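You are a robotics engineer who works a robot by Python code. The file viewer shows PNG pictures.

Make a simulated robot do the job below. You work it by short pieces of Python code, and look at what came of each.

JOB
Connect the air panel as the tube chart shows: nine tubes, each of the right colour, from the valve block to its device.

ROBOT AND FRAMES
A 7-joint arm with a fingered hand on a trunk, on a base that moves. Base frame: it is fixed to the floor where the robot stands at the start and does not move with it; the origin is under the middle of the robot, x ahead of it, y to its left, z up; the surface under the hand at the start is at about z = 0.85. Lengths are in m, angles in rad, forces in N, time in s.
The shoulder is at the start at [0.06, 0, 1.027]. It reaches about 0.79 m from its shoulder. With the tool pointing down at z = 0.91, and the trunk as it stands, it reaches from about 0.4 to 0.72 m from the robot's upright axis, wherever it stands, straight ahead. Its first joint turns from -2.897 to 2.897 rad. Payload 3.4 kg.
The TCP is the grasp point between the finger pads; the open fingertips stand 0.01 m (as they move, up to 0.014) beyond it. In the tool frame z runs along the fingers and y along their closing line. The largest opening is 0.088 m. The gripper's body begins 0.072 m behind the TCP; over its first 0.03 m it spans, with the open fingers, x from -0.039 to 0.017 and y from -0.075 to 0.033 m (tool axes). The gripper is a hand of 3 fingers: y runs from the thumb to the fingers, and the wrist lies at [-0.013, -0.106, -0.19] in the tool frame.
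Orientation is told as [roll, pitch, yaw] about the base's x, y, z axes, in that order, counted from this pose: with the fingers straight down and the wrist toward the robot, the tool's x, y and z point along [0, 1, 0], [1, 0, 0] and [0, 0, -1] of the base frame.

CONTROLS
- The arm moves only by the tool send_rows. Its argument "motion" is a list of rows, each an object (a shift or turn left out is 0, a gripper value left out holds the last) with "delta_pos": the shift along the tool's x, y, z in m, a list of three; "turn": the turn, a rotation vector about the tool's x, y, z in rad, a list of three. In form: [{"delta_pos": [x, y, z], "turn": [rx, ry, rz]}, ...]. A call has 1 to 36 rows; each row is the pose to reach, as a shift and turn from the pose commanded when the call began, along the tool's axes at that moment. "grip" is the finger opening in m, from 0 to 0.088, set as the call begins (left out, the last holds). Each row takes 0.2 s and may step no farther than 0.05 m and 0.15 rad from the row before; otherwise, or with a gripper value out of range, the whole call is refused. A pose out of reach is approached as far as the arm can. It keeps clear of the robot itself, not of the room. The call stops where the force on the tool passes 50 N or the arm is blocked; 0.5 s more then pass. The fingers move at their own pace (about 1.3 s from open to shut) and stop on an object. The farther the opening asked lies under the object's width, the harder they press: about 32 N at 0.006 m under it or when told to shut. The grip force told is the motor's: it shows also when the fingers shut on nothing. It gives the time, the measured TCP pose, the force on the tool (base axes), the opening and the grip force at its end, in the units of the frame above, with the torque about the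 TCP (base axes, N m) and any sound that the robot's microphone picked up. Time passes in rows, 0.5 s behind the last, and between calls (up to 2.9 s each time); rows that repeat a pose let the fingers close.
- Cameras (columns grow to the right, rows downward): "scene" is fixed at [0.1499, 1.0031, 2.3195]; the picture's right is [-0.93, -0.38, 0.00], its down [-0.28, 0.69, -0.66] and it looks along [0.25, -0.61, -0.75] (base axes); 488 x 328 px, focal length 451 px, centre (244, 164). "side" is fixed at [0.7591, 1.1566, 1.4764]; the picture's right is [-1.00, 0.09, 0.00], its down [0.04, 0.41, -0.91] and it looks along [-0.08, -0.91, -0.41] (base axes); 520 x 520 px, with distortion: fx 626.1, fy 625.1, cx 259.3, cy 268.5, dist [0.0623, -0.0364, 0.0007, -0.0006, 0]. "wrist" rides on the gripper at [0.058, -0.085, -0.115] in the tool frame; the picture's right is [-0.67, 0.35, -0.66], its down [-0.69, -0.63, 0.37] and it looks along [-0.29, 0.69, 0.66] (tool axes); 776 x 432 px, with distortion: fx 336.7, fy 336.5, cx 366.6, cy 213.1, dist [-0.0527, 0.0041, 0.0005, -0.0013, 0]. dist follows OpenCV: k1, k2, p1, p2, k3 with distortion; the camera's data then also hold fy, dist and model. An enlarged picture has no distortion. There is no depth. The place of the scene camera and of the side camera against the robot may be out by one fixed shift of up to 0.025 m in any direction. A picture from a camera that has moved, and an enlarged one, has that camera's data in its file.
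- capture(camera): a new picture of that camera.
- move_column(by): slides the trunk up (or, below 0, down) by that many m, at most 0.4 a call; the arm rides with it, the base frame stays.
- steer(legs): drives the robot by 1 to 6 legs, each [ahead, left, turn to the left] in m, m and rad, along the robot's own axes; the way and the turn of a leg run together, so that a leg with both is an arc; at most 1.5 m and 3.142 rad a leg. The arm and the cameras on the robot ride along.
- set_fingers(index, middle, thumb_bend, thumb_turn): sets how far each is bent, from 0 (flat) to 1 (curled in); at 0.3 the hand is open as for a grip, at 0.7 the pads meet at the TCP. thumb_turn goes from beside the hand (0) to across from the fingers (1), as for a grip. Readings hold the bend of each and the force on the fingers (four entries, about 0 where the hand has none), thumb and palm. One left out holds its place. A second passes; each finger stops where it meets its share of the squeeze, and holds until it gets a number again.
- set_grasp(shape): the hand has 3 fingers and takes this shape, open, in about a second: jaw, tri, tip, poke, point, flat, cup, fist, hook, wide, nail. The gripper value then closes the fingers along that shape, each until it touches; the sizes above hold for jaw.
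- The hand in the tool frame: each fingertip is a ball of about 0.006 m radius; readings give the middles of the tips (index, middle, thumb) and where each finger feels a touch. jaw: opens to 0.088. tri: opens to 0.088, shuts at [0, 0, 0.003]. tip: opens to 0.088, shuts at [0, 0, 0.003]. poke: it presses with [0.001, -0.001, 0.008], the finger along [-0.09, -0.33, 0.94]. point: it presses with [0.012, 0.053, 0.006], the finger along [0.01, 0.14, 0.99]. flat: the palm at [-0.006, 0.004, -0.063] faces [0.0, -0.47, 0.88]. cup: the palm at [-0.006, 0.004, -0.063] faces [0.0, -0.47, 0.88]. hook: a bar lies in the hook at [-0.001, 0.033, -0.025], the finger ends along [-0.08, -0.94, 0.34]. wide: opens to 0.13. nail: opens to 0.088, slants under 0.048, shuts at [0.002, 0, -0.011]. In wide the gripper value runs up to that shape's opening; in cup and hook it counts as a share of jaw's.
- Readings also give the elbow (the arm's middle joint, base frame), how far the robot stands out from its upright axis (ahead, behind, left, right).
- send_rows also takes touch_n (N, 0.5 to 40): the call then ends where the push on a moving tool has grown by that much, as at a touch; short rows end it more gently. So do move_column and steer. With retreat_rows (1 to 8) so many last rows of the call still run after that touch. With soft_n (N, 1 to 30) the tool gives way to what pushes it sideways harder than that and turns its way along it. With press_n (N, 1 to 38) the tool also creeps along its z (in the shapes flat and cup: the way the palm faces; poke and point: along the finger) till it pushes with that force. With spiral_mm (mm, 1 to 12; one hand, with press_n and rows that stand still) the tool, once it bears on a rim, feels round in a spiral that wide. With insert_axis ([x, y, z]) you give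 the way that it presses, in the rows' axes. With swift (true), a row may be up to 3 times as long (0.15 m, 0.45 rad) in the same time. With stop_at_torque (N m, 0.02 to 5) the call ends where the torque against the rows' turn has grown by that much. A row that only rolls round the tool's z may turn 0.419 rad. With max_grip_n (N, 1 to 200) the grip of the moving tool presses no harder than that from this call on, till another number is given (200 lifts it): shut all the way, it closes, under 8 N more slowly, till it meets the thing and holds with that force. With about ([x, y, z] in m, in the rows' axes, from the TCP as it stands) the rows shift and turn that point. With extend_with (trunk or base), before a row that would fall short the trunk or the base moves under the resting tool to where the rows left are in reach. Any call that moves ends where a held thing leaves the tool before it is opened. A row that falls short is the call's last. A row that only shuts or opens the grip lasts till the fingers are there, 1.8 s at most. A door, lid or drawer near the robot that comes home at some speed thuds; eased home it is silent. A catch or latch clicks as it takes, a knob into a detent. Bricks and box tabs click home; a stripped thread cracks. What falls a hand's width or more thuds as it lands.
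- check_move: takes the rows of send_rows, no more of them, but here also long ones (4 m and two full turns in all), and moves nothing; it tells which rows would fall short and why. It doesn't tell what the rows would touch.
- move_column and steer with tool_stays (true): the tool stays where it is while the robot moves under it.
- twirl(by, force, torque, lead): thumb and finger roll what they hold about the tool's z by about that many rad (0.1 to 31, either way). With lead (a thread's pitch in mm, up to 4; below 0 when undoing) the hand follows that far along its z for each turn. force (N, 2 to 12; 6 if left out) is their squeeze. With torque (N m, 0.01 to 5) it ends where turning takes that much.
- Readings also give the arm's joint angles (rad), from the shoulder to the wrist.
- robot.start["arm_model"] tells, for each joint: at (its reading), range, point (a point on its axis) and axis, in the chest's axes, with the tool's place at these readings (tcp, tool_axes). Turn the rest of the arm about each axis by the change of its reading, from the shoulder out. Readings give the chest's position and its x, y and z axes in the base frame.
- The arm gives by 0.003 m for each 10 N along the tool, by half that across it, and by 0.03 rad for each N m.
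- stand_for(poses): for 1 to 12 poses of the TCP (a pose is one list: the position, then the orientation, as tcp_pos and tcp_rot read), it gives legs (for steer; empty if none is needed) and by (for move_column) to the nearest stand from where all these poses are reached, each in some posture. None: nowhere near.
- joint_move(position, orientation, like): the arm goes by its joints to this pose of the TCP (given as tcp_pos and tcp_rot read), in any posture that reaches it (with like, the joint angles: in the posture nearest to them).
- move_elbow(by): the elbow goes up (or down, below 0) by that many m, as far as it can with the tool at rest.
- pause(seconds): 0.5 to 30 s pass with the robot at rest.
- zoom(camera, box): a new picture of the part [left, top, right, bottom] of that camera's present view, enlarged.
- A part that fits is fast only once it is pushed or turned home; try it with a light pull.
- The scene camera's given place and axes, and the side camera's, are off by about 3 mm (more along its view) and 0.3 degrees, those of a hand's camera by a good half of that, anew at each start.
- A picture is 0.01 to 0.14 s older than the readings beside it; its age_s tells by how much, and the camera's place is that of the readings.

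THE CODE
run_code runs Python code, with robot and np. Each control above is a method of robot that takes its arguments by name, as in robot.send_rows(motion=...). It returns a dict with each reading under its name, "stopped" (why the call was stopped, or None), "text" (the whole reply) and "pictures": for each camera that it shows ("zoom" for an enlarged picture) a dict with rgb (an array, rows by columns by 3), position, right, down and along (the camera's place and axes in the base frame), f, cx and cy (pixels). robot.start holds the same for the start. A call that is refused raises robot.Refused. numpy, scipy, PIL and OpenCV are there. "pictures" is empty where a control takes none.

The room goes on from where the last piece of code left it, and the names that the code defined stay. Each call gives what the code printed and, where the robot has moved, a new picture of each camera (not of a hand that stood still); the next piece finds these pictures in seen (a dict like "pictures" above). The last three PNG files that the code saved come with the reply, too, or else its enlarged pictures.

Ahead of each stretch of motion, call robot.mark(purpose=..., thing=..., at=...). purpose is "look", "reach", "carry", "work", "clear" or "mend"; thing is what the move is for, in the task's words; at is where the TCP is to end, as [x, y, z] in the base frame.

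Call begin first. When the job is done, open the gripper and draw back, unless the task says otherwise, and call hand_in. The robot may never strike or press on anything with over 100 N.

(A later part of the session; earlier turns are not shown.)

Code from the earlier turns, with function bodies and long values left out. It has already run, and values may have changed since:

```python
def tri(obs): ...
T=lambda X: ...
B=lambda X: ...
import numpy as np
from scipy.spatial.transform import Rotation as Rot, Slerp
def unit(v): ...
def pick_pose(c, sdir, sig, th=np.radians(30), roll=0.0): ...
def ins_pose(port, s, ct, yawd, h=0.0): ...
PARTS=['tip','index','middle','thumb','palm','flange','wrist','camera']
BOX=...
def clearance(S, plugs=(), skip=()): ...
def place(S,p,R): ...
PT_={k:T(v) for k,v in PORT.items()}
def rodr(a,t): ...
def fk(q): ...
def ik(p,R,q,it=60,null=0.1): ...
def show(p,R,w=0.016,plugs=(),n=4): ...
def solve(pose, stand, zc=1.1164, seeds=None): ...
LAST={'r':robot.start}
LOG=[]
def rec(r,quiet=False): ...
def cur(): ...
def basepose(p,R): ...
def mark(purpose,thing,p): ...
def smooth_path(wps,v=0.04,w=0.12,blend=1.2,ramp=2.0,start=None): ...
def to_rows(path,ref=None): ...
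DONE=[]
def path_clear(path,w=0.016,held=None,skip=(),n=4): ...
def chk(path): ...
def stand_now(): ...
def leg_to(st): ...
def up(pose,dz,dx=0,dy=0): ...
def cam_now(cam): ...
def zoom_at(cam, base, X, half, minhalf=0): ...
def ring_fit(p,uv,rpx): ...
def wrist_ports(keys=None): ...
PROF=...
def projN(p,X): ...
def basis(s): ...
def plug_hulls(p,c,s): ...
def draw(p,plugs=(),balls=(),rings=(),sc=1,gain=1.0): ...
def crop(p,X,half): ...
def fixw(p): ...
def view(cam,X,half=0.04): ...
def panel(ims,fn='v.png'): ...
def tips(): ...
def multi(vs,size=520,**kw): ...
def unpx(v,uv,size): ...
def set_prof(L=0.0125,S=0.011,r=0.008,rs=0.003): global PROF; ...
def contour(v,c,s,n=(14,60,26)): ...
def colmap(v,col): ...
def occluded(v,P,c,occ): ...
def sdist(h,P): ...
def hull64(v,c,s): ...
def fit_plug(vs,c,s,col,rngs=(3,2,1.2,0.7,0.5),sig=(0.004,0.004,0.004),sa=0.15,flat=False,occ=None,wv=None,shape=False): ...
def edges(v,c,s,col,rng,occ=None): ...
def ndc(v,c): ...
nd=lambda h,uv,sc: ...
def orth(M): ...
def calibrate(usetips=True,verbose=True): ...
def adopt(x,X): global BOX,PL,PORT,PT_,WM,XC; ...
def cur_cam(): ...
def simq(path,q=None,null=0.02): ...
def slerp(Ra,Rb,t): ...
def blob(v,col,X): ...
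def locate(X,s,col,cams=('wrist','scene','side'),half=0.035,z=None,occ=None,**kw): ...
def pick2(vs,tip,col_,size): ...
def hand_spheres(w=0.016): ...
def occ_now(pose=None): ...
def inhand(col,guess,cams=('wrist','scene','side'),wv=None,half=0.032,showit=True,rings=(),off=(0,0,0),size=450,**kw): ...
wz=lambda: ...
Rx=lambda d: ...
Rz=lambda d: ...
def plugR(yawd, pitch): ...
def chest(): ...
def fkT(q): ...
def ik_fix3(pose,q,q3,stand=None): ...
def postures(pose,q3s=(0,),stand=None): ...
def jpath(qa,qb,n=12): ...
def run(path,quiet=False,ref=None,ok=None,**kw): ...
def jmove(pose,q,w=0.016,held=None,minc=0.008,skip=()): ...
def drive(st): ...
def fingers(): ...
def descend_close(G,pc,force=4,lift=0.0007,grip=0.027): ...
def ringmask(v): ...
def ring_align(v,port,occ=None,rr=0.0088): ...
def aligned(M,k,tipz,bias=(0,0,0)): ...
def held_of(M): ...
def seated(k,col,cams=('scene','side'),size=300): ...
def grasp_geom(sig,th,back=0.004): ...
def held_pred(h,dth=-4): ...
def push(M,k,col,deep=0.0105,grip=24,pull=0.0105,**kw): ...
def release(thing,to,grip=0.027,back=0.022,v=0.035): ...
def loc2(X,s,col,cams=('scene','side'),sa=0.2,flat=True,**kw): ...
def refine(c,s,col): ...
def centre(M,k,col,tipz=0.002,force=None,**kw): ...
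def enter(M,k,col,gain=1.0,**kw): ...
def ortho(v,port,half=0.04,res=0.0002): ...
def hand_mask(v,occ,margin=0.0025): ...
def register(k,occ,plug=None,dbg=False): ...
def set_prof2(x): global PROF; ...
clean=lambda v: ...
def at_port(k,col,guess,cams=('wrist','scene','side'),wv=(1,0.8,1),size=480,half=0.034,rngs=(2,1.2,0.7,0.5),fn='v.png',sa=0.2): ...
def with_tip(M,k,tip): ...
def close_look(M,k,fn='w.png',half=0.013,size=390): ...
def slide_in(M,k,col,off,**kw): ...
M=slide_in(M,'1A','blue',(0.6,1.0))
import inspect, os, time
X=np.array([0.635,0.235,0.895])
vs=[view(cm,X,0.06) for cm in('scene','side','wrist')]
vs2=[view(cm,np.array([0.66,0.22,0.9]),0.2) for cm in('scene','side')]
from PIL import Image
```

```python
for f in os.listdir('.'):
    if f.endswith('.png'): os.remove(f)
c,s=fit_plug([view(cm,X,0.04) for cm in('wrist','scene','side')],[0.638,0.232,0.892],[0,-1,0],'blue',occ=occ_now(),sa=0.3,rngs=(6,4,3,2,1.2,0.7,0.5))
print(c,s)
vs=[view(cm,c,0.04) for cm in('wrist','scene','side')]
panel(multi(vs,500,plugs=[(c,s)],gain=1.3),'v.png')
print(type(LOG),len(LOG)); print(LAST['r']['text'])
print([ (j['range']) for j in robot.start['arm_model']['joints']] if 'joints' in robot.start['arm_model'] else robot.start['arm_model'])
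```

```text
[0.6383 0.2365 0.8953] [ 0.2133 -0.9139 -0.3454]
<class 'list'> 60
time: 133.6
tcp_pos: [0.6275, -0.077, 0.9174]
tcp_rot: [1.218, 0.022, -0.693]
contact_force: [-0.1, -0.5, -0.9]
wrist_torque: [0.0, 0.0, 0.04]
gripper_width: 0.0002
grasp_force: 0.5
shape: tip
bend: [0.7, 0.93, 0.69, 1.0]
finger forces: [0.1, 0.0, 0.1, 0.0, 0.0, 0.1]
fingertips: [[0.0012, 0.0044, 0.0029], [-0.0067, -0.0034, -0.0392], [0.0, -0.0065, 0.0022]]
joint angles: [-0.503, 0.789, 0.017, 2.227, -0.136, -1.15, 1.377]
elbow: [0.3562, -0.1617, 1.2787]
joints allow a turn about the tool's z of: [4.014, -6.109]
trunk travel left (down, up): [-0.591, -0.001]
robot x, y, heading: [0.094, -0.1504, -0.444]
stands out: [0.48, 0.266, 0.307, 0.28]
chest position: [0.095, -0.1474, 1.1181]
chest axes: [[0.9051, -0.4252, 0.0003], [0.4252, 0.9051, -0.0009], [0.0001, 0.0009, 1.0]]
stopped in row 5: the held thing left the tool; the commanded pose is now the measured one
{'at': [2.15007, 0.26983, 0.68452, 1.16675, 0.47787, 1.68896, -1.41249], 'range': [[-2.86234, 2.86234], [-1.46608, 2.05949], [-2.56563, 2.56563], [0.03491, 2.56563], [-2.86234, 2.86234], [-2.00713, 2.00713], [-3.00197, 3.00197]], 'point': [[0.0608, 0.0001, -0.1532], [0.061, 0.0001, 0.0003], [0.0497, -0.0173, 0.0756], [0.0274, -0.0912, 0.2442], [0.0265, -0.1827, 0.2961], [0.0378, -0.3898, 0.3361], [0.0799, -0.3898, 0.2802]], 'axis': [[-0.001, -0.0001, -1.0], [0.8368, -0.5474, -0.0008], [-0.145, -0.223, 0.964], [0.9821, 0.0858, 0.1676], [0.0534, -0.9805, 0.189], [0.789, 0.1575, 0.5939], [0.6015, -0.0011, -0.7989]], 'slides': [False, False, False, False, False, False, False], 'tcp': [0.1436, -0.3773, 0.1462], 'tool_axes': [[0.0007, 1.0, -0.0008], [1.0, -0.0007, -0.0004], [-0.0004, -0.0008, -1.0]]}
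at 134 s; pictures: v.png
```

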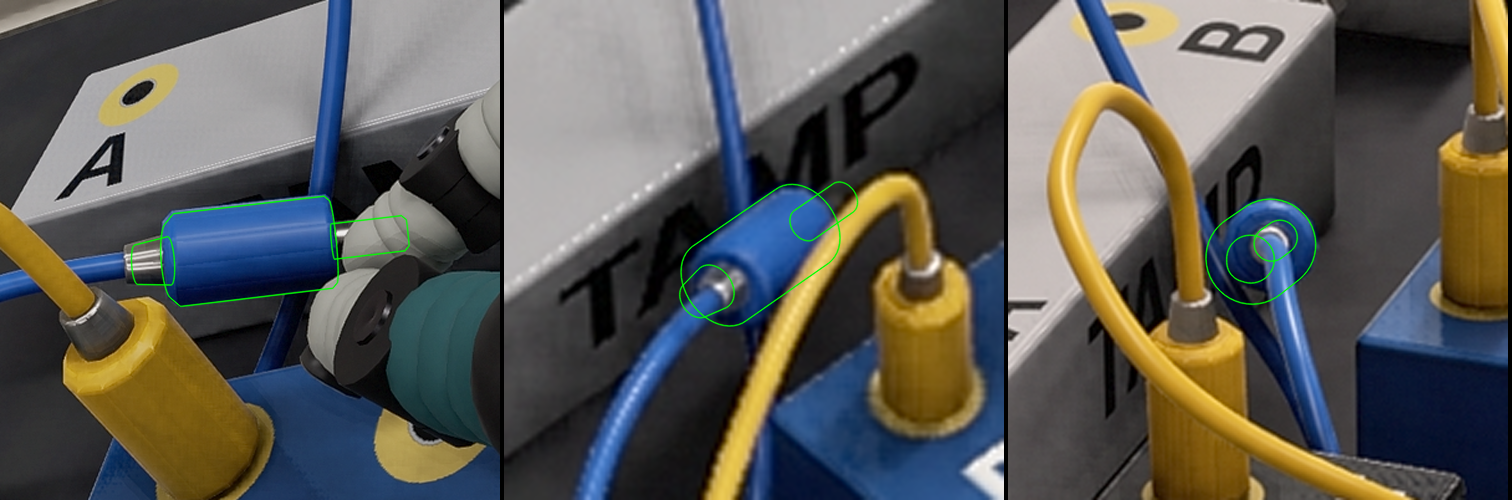

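```python
ry=unit(c-T(vs[2]['position'])); print(ry)
c,s=fit_plug(vs,c+[-0.001,0,0.001],unit(ry+[0.05,0,-0.05]),'blue',occ=occ_now(),sa=0.3,rngs=(3,2,1.2,0.7,0.5))
print(c,s)
panel(multi(vs,500,plugs=[(c,s)],gain=1.3),'v.png')
print(type(LOG[-1]))
for r in LOG:
    try: print(r['time'],round(r['gripper_width']*1e3,1),r['grasp_force'],r['finger forces'],r.get('touch'),r['fingertips'][::2])
    except Exception as e: print(r); break
```

```text
015]]
6.8 88.0 0.0 [0.0, 0.1, 0.0, 0.0, 0.0, 0.1] None [[0.005, 0.0487, 0.0018], [0.0002, -0.0498, 0.0015]]
9.0 31.5 0.1 [0.1, 0.0, 0.1, 0.0, 0.0, 0.0] None [[0.0048, 0.021, 0.0028], [0.0001, -0.0222, 0.0019]]
11.7 29.9 0.0 [2.1, 0.1, 0.0, 0.0, 0.0, 0.0] [[0.0081, 0.022, 0.0095], None, None] [[0.0048, 0.021, 0.0047], [0.0001, -0.0222, 0.0019]]
13.3 5.9 24.7 [16.5, 7.0, 0.0, 0.0, 23.7, 0.0] [[0.0043, 0.0044, 0.004], [-0.0085, 0.0035, 0.0068], [-0.0005, -0.0103, 0.0031]] [[0.0038, 0.0066, 0.0037], [-0.0016, -0.0131, 0.0017]]
17.1 0.0 17.5 [0.0, 0.0, 0.1, 0.0, 0.1, 0.0] None [[0.0048, 0.0037, 0.0039], [0.0002, -0.0056, 0.0023]]
18.2 79.8 0.1 [0.0, 0.0, 0.0, 0.0, 0.0, 0.1] None [[0.0007, 0.0432, 0.0035], [-0.001, -0.0467, 0.0032]]
20.1 83.4 0.0 [0.1, 0.0, 0.1, 0.0, 0.1, 0.0] None [[-0.0007, 0.0485, 0.0022], [0.0004, -0.05, 0.0008]]
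22.4 28.5 0.2 [0.1, 0.0, 0.0, 0.0, 0.0, 0.0] None [[0.0004, 0.0212, 0.0038], [-0.0002, -0.0221, 0.0025]]
25.3 28.6 0.1 [0.1, 0.0, 0.0, 0.1, 0.1, 0.0] None [[0.0004, 0.0212, 0.0038], [-0.0002, -0.0221, 0.0025]]
27.0 9.6 7.9 [7.7, 0.0, 0.0, 0.1, 7.7, 0.0] [[0.0013, 0.0055, 0.0033], None, [-0.0005, -0.0092, 0.0023]] [[0.0015, 0.0091, 0.0039], [0.0006, -0.0134, 0.002]]
28.2 9.6 8.0 [7.7, 0.0, 0.0, 0.0, 7.5, 0.1] [[0.0011, 0.0051, 0.0039], None, [0.0001, -0.0087, 0.0031]] [[0.0015, 0.0091, 0.0039], [0.0006, -0.0134, 0.002]]
31.2 9.7 8.0 [8.3, 0.0, 0.0, 0.0, 8.0, 0.0] [[0.0012, 0.0063, 0.0036], None, [0.0, -0.0096, 0.0029]] [[0.0015, 0.0086, 0.0043], [0.0006, -0.0134, 0.002]]
36.8 9.8 8.3 [7.7, 0.1, 0.0, 0.1, 7.5, 0.1] [[0.001, 0.006, 0.0043], None, [0.0007, -0.0092, 0.0033]] [[0.0015, 0.0086, 0.0043], [0.0005, -0.0128, 0.0026]]
42.0 0.0 0.0 [0.0, 0.1, 0.0, 0.0, 0.0, 0.1] None [[0.0023, 0.0028, 0.0035], [-0.0007, -0.0079, 0.0019]]
45.9 0.0 10.8 [0.0, 0.0, 0.0, 0.0, 0.1, 0.0] None [[0.0017, 0.0023, 0.0029], [-0.0005, -0.0057, 0.0025]]
47.5 0.0 10.8 [0.0, 0.0, 0.0, 0.0, 0.1, 0.0] None [[0.0017, 0.0023, 0.0029], [-0.0005, -0.0057, 0.0025]]
50.6 0.0 10.6 [0.0, 0.0, 0.0, 0.0, 0.0, 0.1] None [[0.0017, 0.0023, 0.0029], [-0.0005, -0.0057, 0.0025]]
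53.8 25.3 0.0 [0.0, 0.0, 0.0, 0.1, 0.0, 0.0] None [[-0.0001, 0.0192, 0.0032], [0.0, -0.0197, 0.0028]]
55.1 8.6 3.6 [4.7, 0.1, 0.0, 0.1, 4.9, 0.0] [[-0.0002, 0.0079, 0.0039], None, [-0.0006, -0.0076, 0.0035]] [[-0.0001, 0.0119, 0.0037], [-0.0001, -0.0108, 0.003]]
59.2 8.5 4.3 [4.5, 0.1, 0.1, 0.1, 4.6, 0.1] [[0.0, 0.0085, 0.0039], None, [0.0001, -0.0062, 0.0039]] [[-0.0001, 0.0119, 0.0037], [0.0003, -0.01, 0.0035]]
60.3 8.5 3.4 [4.7, 0.0, 0.1, 0.1, 4.9, 0.0] [[-0.0005, 0.0077, 0.0045], None, [-0.0004, -0.0064, 0.0039]] [[-0.0001, 0.0119, 0.0037], [-0.0004, -0.0103, 0.0027]]
60.8 8.5 4.1 [4.6, 0.1, 0.0, 0.1, 4.7, 0.1] [[0.0001, 0.0084, 0.0042], None, [-0.0008, -0.0062, 0.0039]] [[-0.0001, 0.0119, 0.0037], [0.0018, -0.0105, 0.0027]]
62.4 8.6 3.9 [4.7, 0.1, 0.0, 0.0, 4.8, 0.1] [[0.0006, 0.0082, 0.0049], None, [0.0002, -0.0065, 0.0041]] [[-0.0001, 0.0119, 0.0037], [0.0005, -0.0108, 0.0031]]
63.8 7.2 14.9 [14.7, 0.1, 0.1, 0.1, 15.6, 0.0] [[-0.0003, 0.0078, 0.0039], None, [-0.0021, -0.0057, 0.0038]] [[0.0002, 0.0116, 0.0034], [-0.0028, -0.0088, 0.0015]]
65.0 6.3 25.9 [25.8, 0.0, 0.0, 0.0, 25.8, 0.0] [[0.0005, 0.0089, 0.0041], None, [-0.0023, -0.0043, 0.0015]] [[0.0002, 0.0116, 0.0034], [-0.0033, -0.0083, 0.0021]]
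66.2 8.4 5.3 [5.8, 0.1, 0.0, 0.0, 5.6, 0.0] [[0.0001, 0.005, 0.0049], None, [0.0028, -0.0045, 0.0048]] [[0.0005, 0.0085, 0.003], [0.006, -0.0061, 0.0007]]
68.2 28.3 0.1 [0.1, 0.1, 0.0, 0.1, 0.0, 0.1] None [[0.0009, 0.02, 0.0026], [0.0, -0.0203, 0.0016]]
72.1 28.7 0.1 [0.0, 0.0, 0.1, 0.0, 0.0, 0.1] None [[0.0009, 0.02, 0.0026], [0.0, -0.0203, 0.0016]]
75.1 28.4 0.1 [0.0, 0.0, 0.0, 0.1, 0.4, 0.0] [None, None, [-0.0033, -0.0215, 0.0089]] [[0.0009, 0.02, 0.0026], [0.0, -0.0203, 0.0016]]
76.7 11.1 3.5 [3.5, 0.0, 0.1, 0.0, 3.4, 0.0] [[0.0001, 0.0072, 0.0029], None, [0.001, -0.0085, 0.003]] [[0.0004, 0.0107, 0.0027], [-0.0009, -0.0117, 0.003]]
80.6 8.6 3.1 [3.3, 0.1, 0.1, 0.0, 3.3, 0.0] [[-0.0006, 0.0065, 0.0033], None, [0.0006, -0.0075, 0.0033]] [[0.0013, 0.0115, 0.0037], [-0.0009, -0.0117, 0.003]]
82.8 8.4 3.1 [3.4, 0.0, 0.0, 0.1, 3.3, 0.0] [[0.0007, 0.0063, 0.0027], None, [0.0008, -0.0067, 0.0039]] [[0.0013, 0.0115, 0.0037], [0.0013, -0.0122, 0.003]]
84.6 10.0 2.9 [3.5, 0.0, 0.0, 0.1, 3.3, 0.0] [[0.0002, 0.0069, 0.0041], None, [0.0001, -0.0067, 0.0033]] [[0.0013, 0.0115, 0.0037], [0.0, -0.0119, 0.002]]
87.2 7.4 24.2 [22.3, 0.0, 0.0, 0.0, 22.5, 0.1] [[0.0005, 0.0071, 0.0035], None, [0.0005, -0.0069, 0.0033]] [[0.0018, 0.0105, 0.0023], [-0.0001, -0.011, 0.003]]
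87.9 7.4 23.5 [21.9, 0.0, 0.1, 0.0, 23.1, 0.0] [[0.0012, 0.0078, 0.0029], None, [0.0013, -0.0078, 0.003]] [[0.0012, 0.0091, 0.0029], [0.0021, -0.0113, 0.0021]]
89.9 27.1 0.1 [0.0, 0.0, 0.0, 0.0, 0.0, 0.0] None [[-0.0002, 0.0185, 0.0034], [0.0003, -0.0199, 0.0022]]
92.2 27.1 0.0 [0.1, 0.1, 0.1, 0.0, 0.0, 0.0] None [[-0.0002, 0.0185, 0.0034], [0.0003, -0.0199, 0.0022]]
95.0 27.1 0.0 [0.1, 0.1, 0.0, 0.0, 0.0, 0.0] None [[-0.0002, 0.0185, 0.0034], [0.0003, -0.0199, 0.0022]]
98.0 27.2 0.1 [0.1, 0.1, 0.1, 0.0, 0.0, 0.0] None [[-0.0002, 0.0185, 0.0034], [0.0003, -0.0199, 0.0022]]
99.5 10.8 3.4 [4.4, 0.0, 0.0, 0.0, 4.4, 0.0] [[0.0018, 0.0068, 0.0028], None, [0.0, -0.0082, 0.0031]] [[0.0004, 0.0102, 0.0034], [0.0001, -0.0133, 0.0018]]
101.5 9.5 3.5 [4.1, 0.1, 0.0, 0.0, 4.1, 0.0] [[0.0009, 0.0071, 0.0032], None, [-0.0006, -0.0079, 0.0031]] [[0.0005, 0.0097, 0.003], [0.0002, -0.0135, 0.0031]]
104.0 9.4 3.6 [3.7, 0.0, 0.0, 0.0, 3.6, 0.1] [[0.0015, 0.0075, 0.0036], None, [0.0013, -0.0079, 0.0043]] [[0.0006, 0.012, 0.0035], [0.001, -0.012, 0.0033]]
105.1 9.6 5.9 [5.9, 0.1, 0.0, 0.0, 5.7, 0.0] [[0.0014, 0.0065, 0.0042], None, [0.0013, -0.0073, 0.0041]] [[0.001, 0.0096, 0.0029], [0.0006, -0.0121, 0.0021]]
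106.6 9.7 5.4 [6.4, 0.0, 0.0, 0.1, 5.9, 0.0] [[0.0011, 0.0067, 0.0038], None, [0.0032, -0.0084, 0.0043]] [[0.0014, 0.0098, 0.0043], [0.0006, -0.0121, 0.0021]]
108.2 10.1 6.5 [6.4, 0.0, 0.0, 0.0, 6.4, 0.1] [[0.0013, 0.0069, 0.0047], None, [0.0008, -0.0071, 0.0039]] [[0.0014, 0.0098, 0.0043], [0.0006, -0.0121, 0.0021]]
108.8 10.1 6.3 [6.3, 0.0, 0.0, 0.0, 6.1, 0.0] [[0.0007, 0.0062, 0.0039], None, [0.0004, -0.0065, 0.0042]] [[0.0014, 0.0098, 0.0043], [0.0002, -0.0115, 0.0019]]
110.6 9.8 5.3 [5.4, 0.0, 0.0, 0.0, 5.7, 0.1] [[0.0008, 0.006, 0.0036], None, [-0.0003, -0.0074, 0.0039]] [[-0.0006, 0.0095, 0.0029], [0.0002, -0.0115, 0.0019]]
112.8 2.7 4.6 [2.8, 0.0, 0.1, 0.0, 3.6, 0.0] [[0.0018, 0.0034, 0.0051], None, [-0.0004, -0.0037, 0.0056]] [[0.0011, 0.0054, 0.0032], [-0.0004, -0.006, 0.0005]]
114.8 28.8 0.1 [0.0, 0.0, 0.0, 0.0, 0.0, 0.0] None [[0.0001, 0.019, 0.0034], [-0.0003, -0.0219, 0.0025]]
117.3 28.8 0.0 [0.0, 0.1, 0.0, 0.0, 0.0, 0.1] None [[0.0001, 0.019, 0.0034], [-0.0003, -0.0219, 0.0025]]
119.9 25.5 0.0 [0.4, 0.0, 0.0, 0.1, 0.1, 0.1] [[0.0022, 0.0219, 0.0115], None, None] [[-0.0002, 0.0204, 0.0031], [-0.0003, -0.0219, 0.0025]]
121.8 9.1 6.3 [5.4, 0.1, 0.1, 0.1, 5.1, 0.0] [[0.0017, 0.0044, 0.0037], None, [0.0008, -0.0094, 0.0038]] [[0.0012, 0.0095, 0.003], [0.0004, -0.0138, 0.0035]]
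124.3 9.0 5.6 [5.0, 0.0, 0.0, 0.0, 4.7, 0.1] [[0.0015, 0.0052, 0.003], None, [0.0009, -0.0089, 0.0039]] [[0.0012, 0.0095, 0.003], [0.0004, -0.0138, 0.0035]]
125.7 9.0 6.6 [5.0, 0.0, 0.0, 0.1, 4.8, 0.0] [[0.0008, 0.0052, 0.004], None, [0.0009, -0.0088, 0.0044]] [[0.0012, 0.0095, 0.003], [0.0004, -0.0138, 0.0035]]
128.7 8.9 5.9 [4.2, 0.1, 0.0, 0.0, 4.4, 0.0] [[0.0009, 0.0048, 0.0054], None, [0.001, -0.0087, 0.0039]] [[0.0011, 0.0078, 0.0022], [0.0004, -0.013, 0.0023]]
130.4 8.9 5.8 [4.2, 0.1, 0.1, 0.1, 4.2, 0.0] [[0.0014, 0.0052, 0.0048], None, [0.0005, -0.0091, 0.0039]] [[0.0011, 0.0078, 0.0022], [0.0004, -0.013, 0.0023]]
131.9 8.7 5.9 [4.5, 0.0, 0.0, 0.0, 4.4, 0.1] [[0.0013, 0.0048, 0.0054], None, [0.0012, -0.0079, 0.0036]] [[0.001, 0.0091, 0.0032], [0.0015, -0.0121, 0.0016]]
133.6 0.2 0.5 [0.1, 0.0, 0.1, 0.0, 0.0, 0.1] None [[0.0012, 0.0044, 0.0029], [0.0, -0.0065, 0.0022]]
at 134 s; pictures: v.png
```

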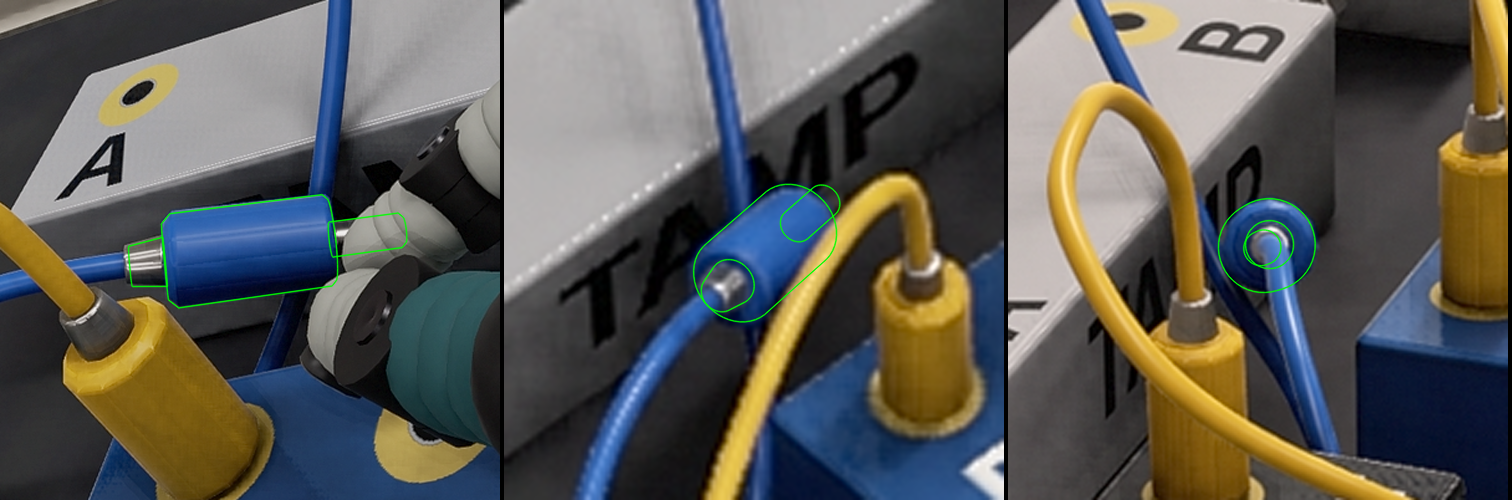

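```python
print(c,s)
def px(v,uv,size): sc=size/max(v['rgb'].shape[:2]); return (np.array(uv,float)+0.5)/sc-0.5
def tri_px(vs,uvs,size):
    X,e=tri([(v,px(v,uv,size)) for v,uv in zip(vs,uvs) if uv is not None]); return T(X),np.round(np.array(e)*1e3,1)
a,e=tri_px(vs,[(127,262),(217,292),(263,244)],500); print(a,e)
b,e=tri_px(vs,[(336,242),(299,217),(259,240)],500); print(b,e, np.linalg.norm(a-b))
s=unit(b-a); c=b-s*0.013; print(c,s)
c1,s1=fit_plug(vs,c,s,'blue',occ=occ_now(),sa=0.05,rngs=(0.7,0.5),sig=(0.001,)*3); print(c1,s1)
vs=[view(cm,c,0.025) for cm in('wrist','scene','side')]
panel(multi(vs,500,plugs=[(c1,s1)],gain=1.5),'v.png')
vt=[view(cm,[0.61,0.27,0.91],0.085) for cm in('wrist','scene','side')]
panel(multi(vt,640,gain=1.5),'w.png')
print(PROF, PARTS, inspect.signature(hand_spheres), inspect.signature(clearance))
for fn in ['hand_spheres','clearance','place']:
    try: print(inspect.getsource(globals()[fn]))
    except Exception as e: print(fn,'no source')
```

```text
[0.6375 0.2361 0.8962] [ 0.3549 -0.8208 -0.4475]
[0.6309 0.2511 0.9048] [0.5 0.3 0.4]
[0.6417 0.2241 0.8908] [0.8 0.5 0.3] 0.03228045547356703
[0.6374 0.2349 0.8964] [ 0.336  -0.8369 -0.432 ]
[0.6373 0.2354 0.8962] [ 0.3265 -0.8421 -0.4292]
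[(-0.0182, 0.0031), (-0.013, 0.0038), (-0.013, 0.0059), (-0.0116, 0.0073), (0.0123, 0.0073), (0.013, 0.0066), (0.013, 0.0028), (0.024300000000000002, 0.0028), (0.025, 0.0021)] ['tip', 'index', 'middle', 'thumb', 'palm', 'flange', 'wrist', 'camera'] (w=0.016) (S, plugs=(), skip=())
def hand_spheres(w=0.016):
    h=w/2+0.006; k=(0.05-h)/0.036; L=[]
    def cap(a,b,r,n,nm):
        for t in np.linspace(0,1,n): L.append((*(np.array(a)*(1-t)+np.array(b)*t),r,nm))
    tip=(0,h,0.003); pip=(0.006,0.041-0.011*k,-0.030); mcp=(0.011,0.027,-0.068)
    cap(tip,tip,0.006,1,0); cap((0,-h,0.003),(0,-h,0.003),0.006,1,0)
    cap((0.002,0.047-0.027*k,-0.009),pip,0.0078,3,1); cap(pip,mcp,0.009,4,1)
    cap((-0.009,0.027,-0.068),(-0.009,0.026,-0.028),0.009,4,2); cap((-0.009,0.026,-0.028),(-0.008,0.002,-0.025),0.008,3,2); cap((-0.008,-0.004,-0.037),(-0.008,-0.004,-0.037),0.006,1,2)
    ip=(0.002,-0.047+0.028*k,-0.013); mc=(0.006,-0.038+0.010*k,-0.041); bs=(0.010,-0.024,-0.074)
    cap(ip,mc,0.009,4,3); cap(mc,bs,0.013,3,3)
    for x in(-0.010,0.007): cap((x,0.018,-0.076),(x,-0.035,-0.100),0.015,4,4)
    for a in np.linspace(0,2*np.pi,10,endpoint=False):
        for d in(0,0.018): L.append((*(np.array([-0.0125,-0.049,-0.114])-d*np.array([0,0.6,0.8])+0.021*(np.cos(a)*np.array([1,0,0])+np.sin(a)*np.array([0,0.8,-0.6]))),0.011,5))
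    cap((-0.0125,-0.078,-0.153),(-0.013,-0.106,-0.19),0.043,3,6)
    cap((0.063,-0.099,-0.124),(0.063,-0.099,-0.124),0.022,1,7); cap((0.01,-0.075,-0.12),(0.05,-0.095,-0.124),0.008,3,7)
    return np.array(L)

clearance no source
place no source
at 134 s; pictures: v.png, w.png
```

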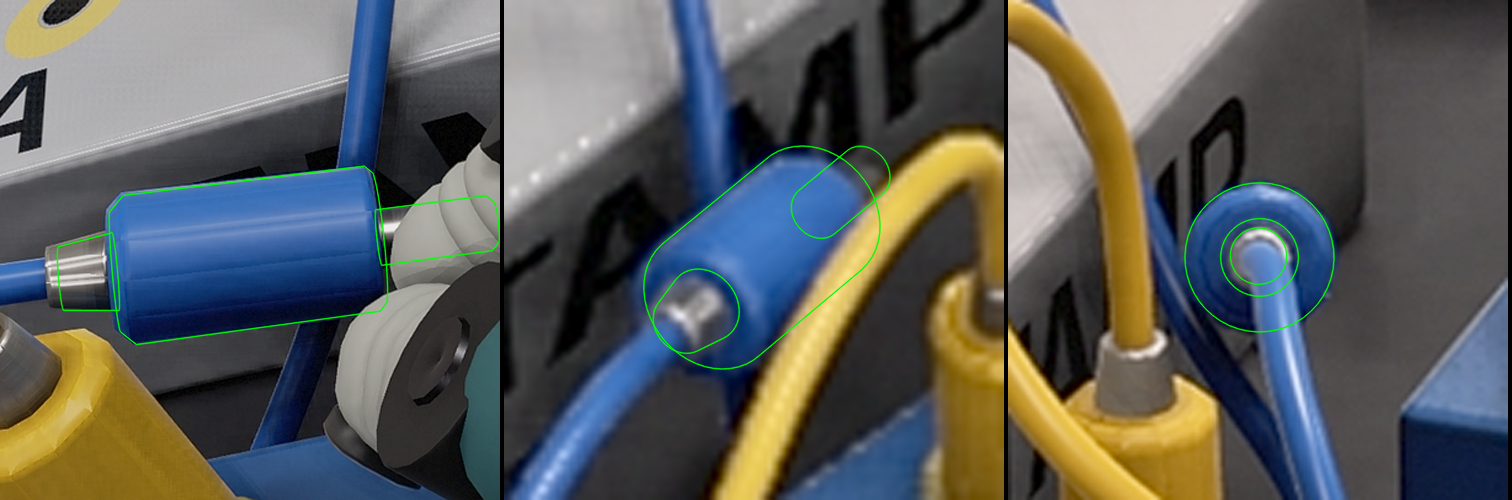

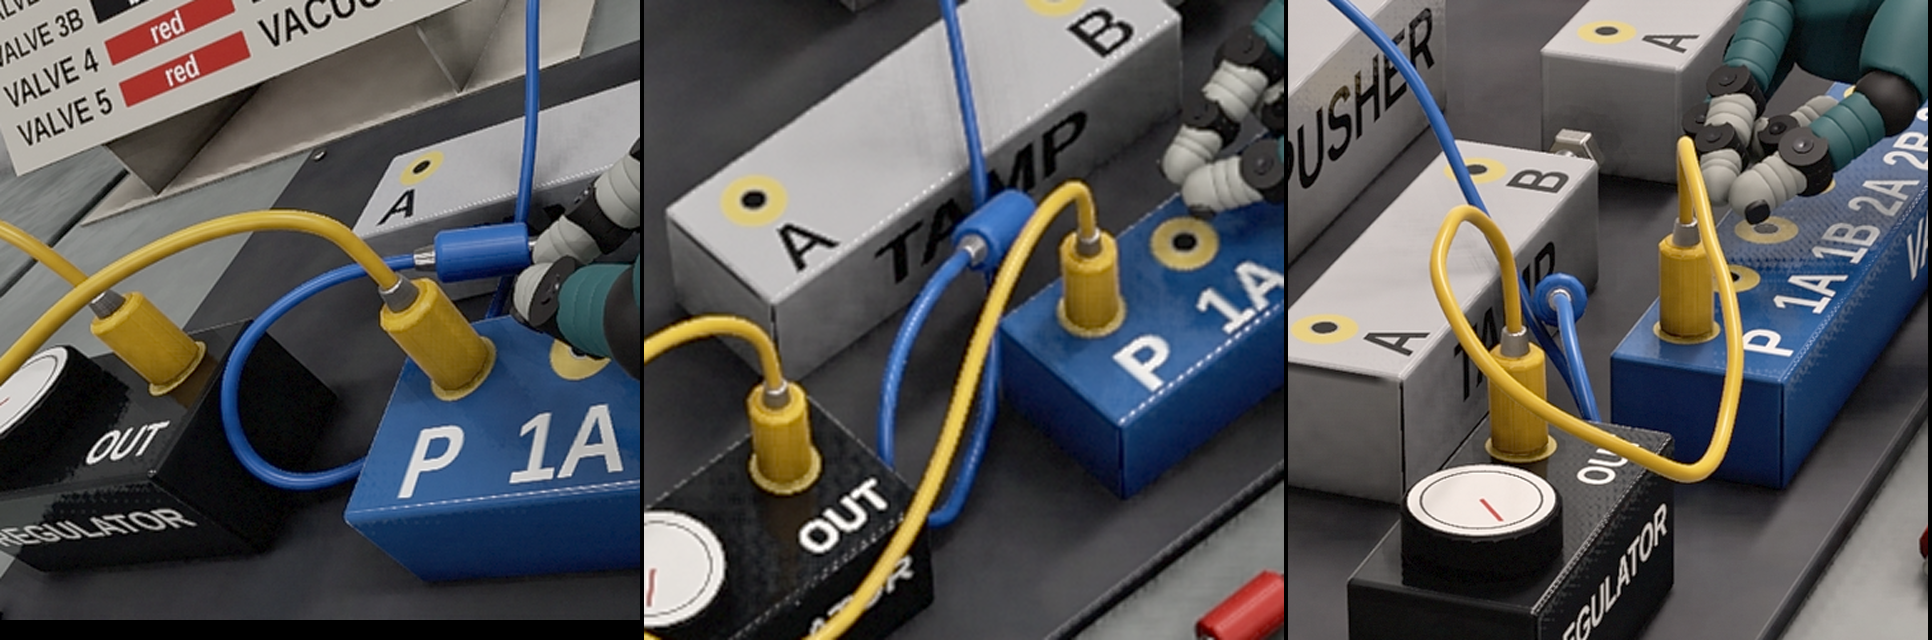

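```python
cB,sB=c1,s1
def cmask(v,col):
    im=v['rgb'].astype(float); r,g,b=im[...,0],im[...,1],im[...,2]
    if col=='yel': return (r>b*2.2+15)&(g>b*1.7+8)&(r>70)
    if col=='blue': return (b>r*1.7+8)&(b>g*1.25)
    if col=='red': return (r>g*2+15)&(r>b*2+15)
    if col=='blk': return im.max(2)<38
def carve(vs,col,lo,hi,st=0.0015):
    G=np.stack(np.meshgrid(*[np.arange(a,b,st) for a,b in zip(lo,hi)],indexing='ij'),-1).reshape(-1,3)
    Rb=np.array([B(e) for e in np.eye(3)]); 
    for v in vs:
        m=cmask(v,col); uv=np.round(projN(v,G@Rb)).astype(int); ok=(uv[:,0]>=0)&(uv[:,1]>=0)&(uv[:,0]<m.shape[1])&(uv[:,1]<m.shape[0])
        G=G[ok][m[uv[ok,1],uv[ok,0]]]
    return G
Y_=carve(vt,'yel',(0.55,0.22,0.918),(0.63,0.33,0.97),0.001); 
for y in np.arange(0.23,0.32,0.008):
    k=abs(Y_[:,1]-y)<0.002
    if k.any(): print('yel',Y_[k].mean(0).round(4),Y_[k,2].max().round(4))
B_=carve(vt,'blue',(0.62,0.19,0.87),(0.72,0.31,0.97),0.001)
for x in np.arange(0.62,0.72,0.006):
    k=(abs(B_[:,0]-x)<0.001)&(np.linalg.norm(B_-cB,axis=1)>0.014)
    if k.any(): print('blue',B_[k].mean(0).round(4),B_[k].std(0).round(4))
print(BOX)
```

```text
yel [0.5976 0.2306 0.9208] 0.93
yel [0.6001 0.238  0.9379] 0.952
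yel [0.5972 0.2459 0.9527] 0.955
yel [0.5942 0.254  0.9561] 0.958
yel [0.5907 0.2621 0.9575] 0.959
yel [0.5873 0.2702 0.9579] 0.96
yel [0.5855 0.2781 0.9508] 0.965
yel [0.5849 0.286  0.938 ] 0.958
yel [0.5766 0.2939 0.95  ] 0.955
yel [0.573  0.3012 0.9503] 0.951
blue [0.62   0.2502 0.8918] [0.     0.0194 0.0186]
blue [0.626  0.2567 0.8962] [0.     0.0139 0.0179]
blue [0.632  0.2558 0.9035] [0.     0.0057 0.0036]
blue [0.638  0.2484 0.8943] [0.     0.0041 0.0069]
blue [0.644  0.2296 0.8856] [0.     0.0038 0.0051]
blue [0.65   0.2288 0.8912] [0.     0.0012 0.0024]
blue [0.668  0.2184 0.9143] [0.     0.0005 0.001 ]
blue [0.674  0.2157 0.9202] [0.     0.0007 0.0024]
blue [0.68   0.2123 0.9289] [0.     0.0009 0.0025]
{'valve': (np.float64(0.5667699754222395), np.float64(0.6147699754222394), np.float64(-0.057585538355045186), np.float64(0.25341446164495485), np.float64(0.8928131620495544)), 'tamp': (np.float64(0.6587699754222395), np.float64(0.7027699754222394), np.float64(0.1484144616449548), np.float64(0.2964144616449548), np.float64(0.8987131620495544)), 'push': (np.float64(0.7467699754222394), np.float64(0.7927699754222395), np.float64(0.044414461644954814), np.float64(0.19241446164495482), np.float64(0.9137131620495544)), 'gate': (np.float64(0.6587699754222395), np.float64(0.7017699754222394), np.float64(-0.07058553835504519), np.float64(0.07741446164495482), np.float64(0.8987131620495544)), 'blow': (np.float64(0.7477699754222394), np.float64(0.7937699754222395), np.float64(-0.17558553835504517), np.float64(-0.09658553835504519), np.float64(0.9137131620495544)), 'vac': (np.float64(0.5757699754222394), np.float64(0.6227699754222394), np.float64(-0.2035855383550452), np.float64(-0.12458553835504518), np.float64(0.8949131620495545)), 'reg': (np.float64(0.5757699754222394), np.float64(0.6247699754222394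), np.float64(0.3134144616449548), np.float64(0.41241446164495477), np.float64(0.9038131620495544)), 'gauge': (np.float64(0.5827699754222394), np.float64(0.6187699754222394), np.float64(0.36841446164495484), np.float64(0.40441446164495487), np.float64(0.9172131620495545)), 'plate': (np.float64(0.5487699754222395), np.float64(0.8157699754222395), np.float64(-0.24458553835504518), np.float64(0.4354144616449548), np.float64(0.8562131620495544)), 'rodT': (np.float64(0.6707699754222395), np.float64(0.6877699754222395), np.float64(0.10341446164495481), np.float64(0.1494144616449548), np.float64(0.8882131620495545)), 'rodG': (np.float64(0.6697699754222395), np.float64(0.6867699754222395), np.float64(-0.11558553835504519), np.float64(-0.07058553835504519), np.float64(0.8882131620495545)), 'rodP': (np.float64(0.7607699754222395), np.float64(0.7777699754222395), np.float64(-0.0005855383550451843), np.float64(0.045414461644954815), np.float64(0.8962131620495545)), 'table': (np.float64(0.32676997542223946), np.float64(1.0277699754222396), np.float64(-2.000585538355045), np.float64(1.9994144616449547), 0.851), 'wall': (np.float64(1.0277699754222396), np.float64(2.0077699754222396), np.float64(-3.000585538355045), np.float64(2.999414461644955), np.float64(2.9992131620495543)), 'foot': (np.float64(0.8277699754222394), np.float64(1.0077699754222396), np.float64(0.25741446164495485), np.float64(0.6794144616449549), np.float64(0.8552131620495544))}
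at 134 s; pictures: none, as the robot has not moved
```

```python
for f in os.listdir('.'):
    if f.endswith('.png'): os.remove(f)
def dense(P,st=0.002):
    P=np.array(P,float); d=np.r_[0,np.cumsum(np.linalg.norm(np.diff(P,axis=0),axis=1))]; t=np.arange(0,d[-1],st)
    return np.c_[[np.interp(t,d,P[:,i]) for i in range(3)]].T
TUBES={'yel':dense([(0.6007,0.2347,0.92),(0.6005,0.2355,0.935),(0.600,0.239,0.946),(0.597,0.246,0.953),(0.594,0.254,0.956),(0.587,0.270,0.958),(0.577,0.294,0.952),(0.57,0.31,0.947)]),
 'blue':dense([(0.625,0.245,0.868),(0.636,0.236,0.879),(0.644,0.231,0.886),(0.65,0.229,0.891),(0.659,0.223,0.902),(0.668,0.218,0.914),(0.68,0.212,0.929),(0.72,0.193,0.962),(0.755,0.18,0.975),(0.775,0.175,0.965),(0.7785,0.174,0.945)])}
def tube_clear(p,R,w):
    S=place(hand_spheres(w),p,R); out=[]
    for k,P in TUBES.items():
        d=np.linalg.norm(S[:,None,:3]-P[None],axis=2).min(1)-S[:,3]-0.002; i=d.argmin(); out.append((k,round(d[i]*1e3,1),PARTS[int(S[i,4])]))
    return out
def pick3(c,s,sig,th,roll,deep=0.0,back=0.004):
    # general pick: plug centre c, stem direction s (any slope); roll about s; deep>0 puts the plug further into the hand
    s=unit(s); st,gt,ct=grasp_geom(sig,th,back); g=unit(np.array([0,0,-1.])-s*(-s[2])); g=Rot.from_rotvec(s*roll).apply(g)
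    Wm=np.c_[s,g,np.cross(s,g)]; Tm=np.c_[st,gt,np.cross(st,gt)]; R=Wm@Tm.T
    return np.array(c)-R@(ct-gt*deep),R
plugsD=lambda:[(PT_[j]+[0,0,0.013],np.array([0,0,-1.])) for j in DONE]
print(show(*cur(),0.0))
for th in(30,35):
  for roll in(-35,-28,-20,-12,0,12):
    G=pick3(cB,sB,-1,np.radians(th),np.radians(roll),0.0012)
    print(th,roll,G[1][:,2].round(2),show(*G,0.021,n=3),tube_clear(*G,0.021),[q.round(2) for q in postures(G)][:1])
```

```text
[('valve', np.float64(0.0167), 'middle'), ('tamp', np.float64(0.0348), 'middle'), ('rodT', np.float64(0.0509), 'middle'), ('plate', np.float64(0.0528), 'middle')]
30 -35 [-0.41 -0.32 -0.86] [('tamp', np.float64(-0.0041), 'index'), ('valve', np.float64(0.01), 'tip'), ('plate', np.float64(0.026), 'tip')] [('yel', np.float64(15.4), 'thumb'), ('blue', np.float64(8.5), 'tip')] [array([-0.66,  1.14,  0.  ,  0.8 ,  0.  ,  1.1 , -0.02])]
30 -28 [-0.33 -0.26 -0.91] [('tamp', np.float64(-0.0043), 'index'), ('valve', np.float64(0.0081), 'tip'), ('plate', np.float64(0.0276), 'tip')] [('yel', np.float64(11.0), 'thumb'), ('blue', np.float64(9.1), 'tip')] [array([-0.67,  1.  ,  0.  ,  1.05, -0.05,  0.88,  0.07])]
30 -20 [-0.24 -0.2  -0.95] [('tamp', np.float64(-0.004), 'index'), ('valve', np.float64(0.0059), 'tip'), ('plate', np.float64(0.0295), 'tip')] [('yel', np.float64(5.0), 'thumb'), ('blue', np.float64(9.2), 'tip')] [array([-0.69,  0.89,  0.  ,  1.26, -0.15,  0.67,  0.23])]
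30 -12 [-0.14 -0.15 -0.98] [('tamp', np.float64(-0.0017), 'index'), ('valve', np.float64(0.004), 'tip'), ('plate', np.float64(0.0315), 'tip')] [('yel', np.float64(-0.8), 'thumb'), ('blue', np.float64(9.2), 'tip')] [array([-0.71,  0.81,  0.  ,  1.42, -0.34,  0.49,  0.48])]
30 0 [ 0.03 -0.07 -1.  ] [('tamp', np.float64(0.0009), 'tip'), ('valve', np.float64(0.0015), 'tip'), ('plate', np.float64(0.0347), 'tip')] [('yel', np.float64(-9.0), 'thumb'), ('blue', np.float64(9.1), 'tip')] [array([-0.75,  0.74,  0.  ,  1.62, -1.  ,  0.34,  1.23])]
30 12 [ 0.2  -0.02 -0.98] [('valve', np.float64(0.0004), 'tip'), ('tamp', np.float64(0.0007), 'tip'), ('plate', np.float64(0.0317), 'tip')] [('yel', np.float64(-12.5), 'thumb'), ('blue', np.float64(9.1), 'tip')] [array([-0.81,  0.73,  0.  ,  1.74, -1.73,  0.44,  2.08])]
35 -35 [-0.35 -0.38 -0.85] [('tamp', np.float64(-0.0045), 'index'), ('valve', np.float64(0.01), 'tip'), ('plate', np.float64(0.0261), 'tip')] [('yel', np.float64(14.1), 'thumb'), ('blue', np.float64(8.5), 'tip')] [array([-0.69,  1.14,  0.  ,  0.8 , -0.08,  1.1 , -0.  ])]
35 -28 [-0.28 -0.33 -0.9 ] [('tamp', np.float64(-0.0037), 'index'), ('valve', np.float64(0.0081), 'tip'), ('plate', np.float64(0.0276), 'tip')] [('yel', np.float64(9.0), 'thumb'), ('blue', np.float64(9.1), 'tip')] [array([-0.7 ,  1.01,  0.  ,  1.04, -0.15,  0.9 ,  0.11])]
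35 -20 [-0.19 -0.28 -0.94] [('tamp', np.float64(-0.0037), 'index'), ('valve', np.float64(0.006), 'tip'), ('plate', np.float64(0.0295), 'tip')] [('yel', np.float64(3.2), 'thumb'), ('blue', np.float64(9.3), 'tip')] [array([-0.72,  0.9 ,  0.  ,  1.24, -0.27,  0.7 ,  0.3 ])]
35 -12 [-0.1  -0.22 -0.97] [('tamp', np.float64(-0.0016), 'index'), ('valve', np.float64(0.004), 'tip'), ('plate', np.float64(0.0315), 'tip')] [('yel', np.float64(-2.2), 'thumb'), ('blue', np.float64(9.2), 'tip')] [array([-0.74,  0.83,  0.  ,  1.4 , -0.48,  0.55,  0.57])]
35 0 [ 0.06 -0.16 -0.99] [('tamp', np.float64(0.0009), 'tip'), ('valve', np.float64(0.0015), 'tip'), ('plate', np.float64(0.0347), 'tip')] [('yel', np.float64(-8.9), 'thumb'), ('blue', np.float64(9.1), 'tip')] [array([-0.79,  0.77,  0.  ,  1.58, -1.04,  0.43,  1.24])]
35 12 [ 0.22 -0.1  -0.97] [('valve', np.float64(0.0004), 'tip'), ('tamp', np.float64(0.0007), 'tip'), ('plate', np.float64(0.0317), 'tip')] [('yel', np.float64(-12.4), 'thumb'), ('blue', np.float64(9.1), 'tip')] [array([-0.84,  0.75,  0.  ,  1.7 , -1.6 ,  0.52,  1.92])]
at 134 s; pictures: none, as the robot has not moved
```

```python
G=pick3(cB,sB,-1,np.radians(34),np.radians(-11),0.0013,back=0.005); G=(G[0]-G[1][:,1]*0.001,G[1])
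print(show(*G,0.022,n=4),tube_clear(*G,0.022))
def back_off(G,d,dz=0): return (G[0]-G[1][:,2]*d+[0,0,dz],G[1])
PRE=back_off(G,0.024)
p0,R0=cur()
mid=(np.array([0.625,0.2,0.955]),slerp(R0,G[1],0.5))
path=smooth_path([mid,back_off(G,0.05),PRE],v=0.03,w=0.13)
print(len(path)); print(path_clear(path,0.022)); print(min([tube_clear(*p,0.022) for p in path],key=lambda t:min(x[1] for x in t)))
print(simq(path).round(2)); print(chk(path))
s_,g_,ct_=grasp_geom(-1,np.radians(27),0.005)
for yaw in(-35,-25,-15,-5):
    I=ins_pose(PT_['1A'],s_,ct_,yaw,0.0); print(yaw,show(*I,0.01,n=4),[q.round(2) for q in postures(I)][:2])
print(I[0]+I[1]@ct_-PT_['1A'])
```

```text
[('tamp', np.float64(-0.0005), 'index'), ('valve', np.float64(0.0031), 'tip'), ('plate', np.float64(0.0322), 'tip'), ('table', np.float64(0.0374), 'tip')] [('yel', np.float64(-3.9), 'thumb'), ('blue', np.float64(9.9), 'tip')]
15
[('plugP', (0.0076, 'tip', 14)), ('tamp', (0.0142, 'tip', 14)), ('valve', (0.0192, 'tip', 0)), ('rodT', (0.0511, 'middle', 0))]
[('yel', np.float64(6.6), 'thumb'), ('blue', np.float64(25.1), 'tip')]
[[-1.51  0.81 -0.9   1.83  0.3   0.31  0.63  0.  ]
 [-1.52  0.83 -0.9   1.78  0.22  0.37  0.65  0.  ]
 [-1.51  0.86 -0.9   1.72  0.11  0.46  0.65  0.  ]
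 [-1.49  0.87 -0.87  1.65  0.    0.53  0.65  0.  ]
 [-1.47  0.89 -0.84  1.58 -0.11  0.61  0.63  0.  ]
 [-1.44  0.9  -0.79  1.51 -0.21  0.68  0.62  0.  ]
 [-1.4   0.92 -0.74  1.44 -0.31  0.76  0.59  0.  ]
 [-1.37  0.95 -0.68  1.37 -0.41  0.83  0.56  0.  ]
 [-1.34  0.99 -0.61  1.29 -0.5   0.9   0.52  0.  ]
 [-1.3   1.04 -0.55  1.21 -0.58  0.98  0.47  0.  ]
 [-1.28  1.09 -0.5   1.12 -0.66  1.04  0.41  0.  ]
 [-1.25  1.15 -0.45  1.03 -0.74  1.11  0.34  0.  ]
 [-1.23  1.22 -0.4   0.95 -0.81  1.16  0.27  0.  ]
 [-1.22  1.28 -0.37  0.9  -0.87  1.18  0.24  0.  ]
 [-1.21  1.3  -0.35  0.89 -0.89  1.19  0.24  0.  ]]
every row is in reach
fingertips at the last pose, as now bent (base frame): [[0.684, -0.045, 0.921], [0.685, -0.047, 0.965], [0.674, -0.046, 0.924]]
None
-35 [('valve', np.float64(0.0115), 'tip'), ('tamp', np.float64(0.0441), 'tip'), ('plate', np.float64(0.0481), 'tip'), ('table', np.float64(0.0533), 'tip')] [array([ 2.46,  1.08,  0.  ,  0.95, -0.74,  0.98,  1.38]), array([ 2.46,  1.08,  0.  ,  0.95,  2.4 , -0.98, -1.76])]
-25 [('valve', np.float64(0.0115), 'tip'), ('tamp', np.float64(0.0417), 'index'), ('plate', np.float64(0.0481), 'tip'), ('table', np.float64(0.0533), 'tip')] [array([-1.45,  0.78,  0.  ,  1.5 , -0.88,  0.82,  1.61]), array([-1.45,  0.78,  0.  ,  1.5 ,  2.26, -0.82, -1.53])]
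-15 [('valve', np.float64(0.0115), 'tip'), ('tamp', np.float64(0.0354), 'middle'), ('plate', np.float64(0.0481), 'tip'), ('rodT', np.float64(0.0523), 'middle')] [array([ 1.4 ,  0.73,  0.  ,  1.6 , -0.97,  0.52,  1.34]), array([ 1.4 ,  0.73,  0.  ,  1.6 ,  2.17, -0.52, -1.8 ])]
-5 [('valve', np.float64(0.0115), 'tip'), ('tamp', np.float64(0.0297), 'middle'), ('rodT', np.float64(0.048), 'middle'), ('plate', np.float64(0.0481), 'tip')] [array([-2.5 ,  0.9 ,  0.  ,  1.29, -0.8 ,  0.61,  1.15]), array([-2.5 ,  0.9 ,  0.  ,  1.29,  2.34, -0.61, -1.99])]
[0.    0.    0.013]
at 134 s; pictures: scene, wrist, side
```

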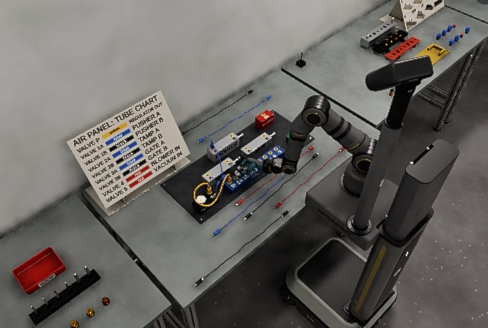

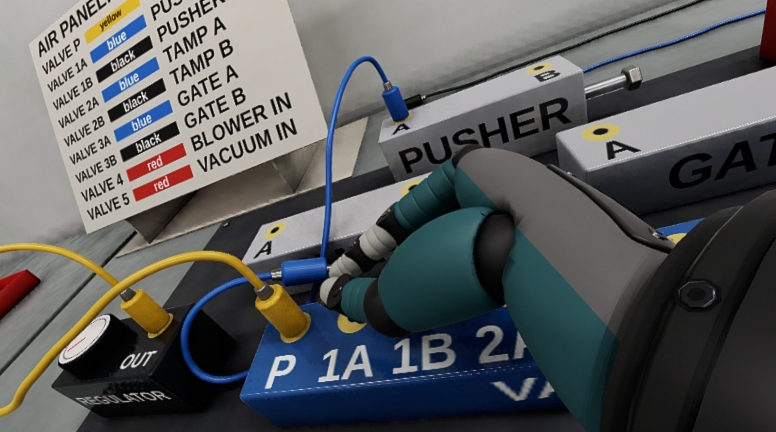

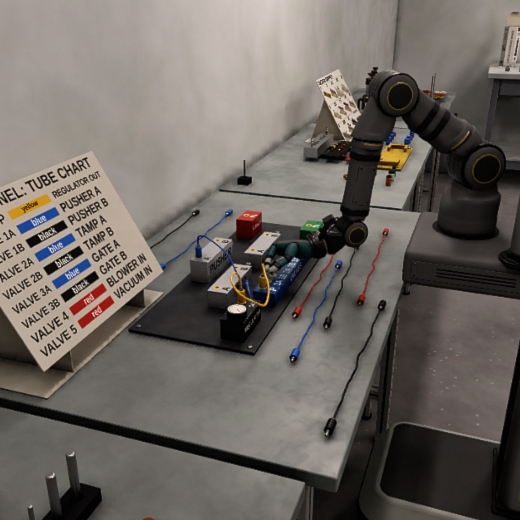

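```python
import types,dis
def gl(code):
    out={i.argval for i in dis.get_instructions(code) if i.opname=='LOAD_GLOBAL'}
    for k_ in code.co_consts:
        if isinstance(k_,types.CodeType): out|=gl(k_)
    return out
import builtins
USED={}
for n_,f_ in list(globals().items()):
    if isinstance(f_,types.FunctionType) and f_.__globals__ is globals():
        for g__ in gl(f_.__code__):
            if g__ in globals() and not callable(globals()[g__]) and not isinstance(globals()[g__],types.ModuleType): USED.setdefault(g__,[]).append(n_)
        for g__ in gl(f_.__code__):
            if g__ not in globals() and not hasattr(builtins,g__): print('missing',n_,g__)
print(USED)
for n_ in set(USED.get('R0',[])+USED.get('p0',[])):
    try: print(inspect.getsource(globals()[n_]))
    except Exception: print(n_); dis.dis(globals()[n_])
```

```text
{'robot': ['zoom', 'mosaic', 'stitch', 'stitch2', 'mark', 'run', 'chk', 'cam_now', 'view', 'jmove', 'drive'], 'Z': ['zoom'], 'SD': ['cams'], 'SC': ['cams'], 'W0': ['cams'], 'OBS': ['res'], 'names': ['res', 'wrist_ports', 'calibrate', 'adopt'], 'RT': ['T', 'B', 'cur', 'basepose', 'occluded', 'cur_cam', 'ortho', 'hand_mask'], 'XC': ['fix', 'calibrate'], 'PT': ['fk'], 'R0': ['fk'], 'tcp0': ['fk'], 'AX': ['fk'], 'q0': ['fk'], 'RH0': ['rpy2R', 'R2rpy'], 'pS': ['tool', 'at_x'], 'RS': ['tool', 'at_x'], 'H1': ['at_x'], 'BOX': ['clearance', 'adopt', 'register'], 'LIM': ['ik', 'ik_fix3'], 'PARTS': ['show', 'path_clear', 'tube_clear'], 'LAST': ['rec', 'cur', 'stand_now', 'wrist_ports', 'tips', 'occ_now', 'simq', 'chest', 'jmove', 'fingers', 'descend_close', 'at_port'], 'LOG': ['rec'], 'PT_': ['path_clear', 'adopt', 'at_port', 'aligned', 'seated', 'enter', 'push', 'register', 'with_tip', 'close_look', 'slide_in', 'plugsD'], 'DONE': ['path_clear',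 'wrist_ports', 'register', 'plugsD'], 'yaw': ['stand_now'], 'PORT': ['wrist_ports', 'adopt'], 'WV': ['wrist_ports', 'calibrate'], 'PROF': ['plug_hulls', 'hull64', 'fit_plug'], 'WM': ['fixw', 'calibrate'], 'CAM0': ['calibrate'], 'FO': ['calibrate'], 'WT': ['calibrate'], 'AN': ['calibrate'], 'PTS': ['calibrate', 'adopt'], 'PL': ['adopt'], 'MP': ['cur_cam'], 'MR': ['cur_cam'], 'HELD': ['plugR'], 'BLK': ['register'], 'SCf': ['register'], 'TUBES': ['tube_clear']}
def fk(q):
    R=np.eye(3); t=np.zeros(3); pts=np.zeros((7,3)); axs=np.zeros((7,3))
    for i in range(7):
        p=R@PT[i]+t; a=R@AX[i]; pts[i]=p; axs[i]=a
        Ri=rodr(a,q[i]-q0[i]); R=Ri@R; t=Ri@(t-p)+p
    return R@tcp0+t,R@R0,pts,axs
at 134 s; pictures: none, as the robot has not moved
```

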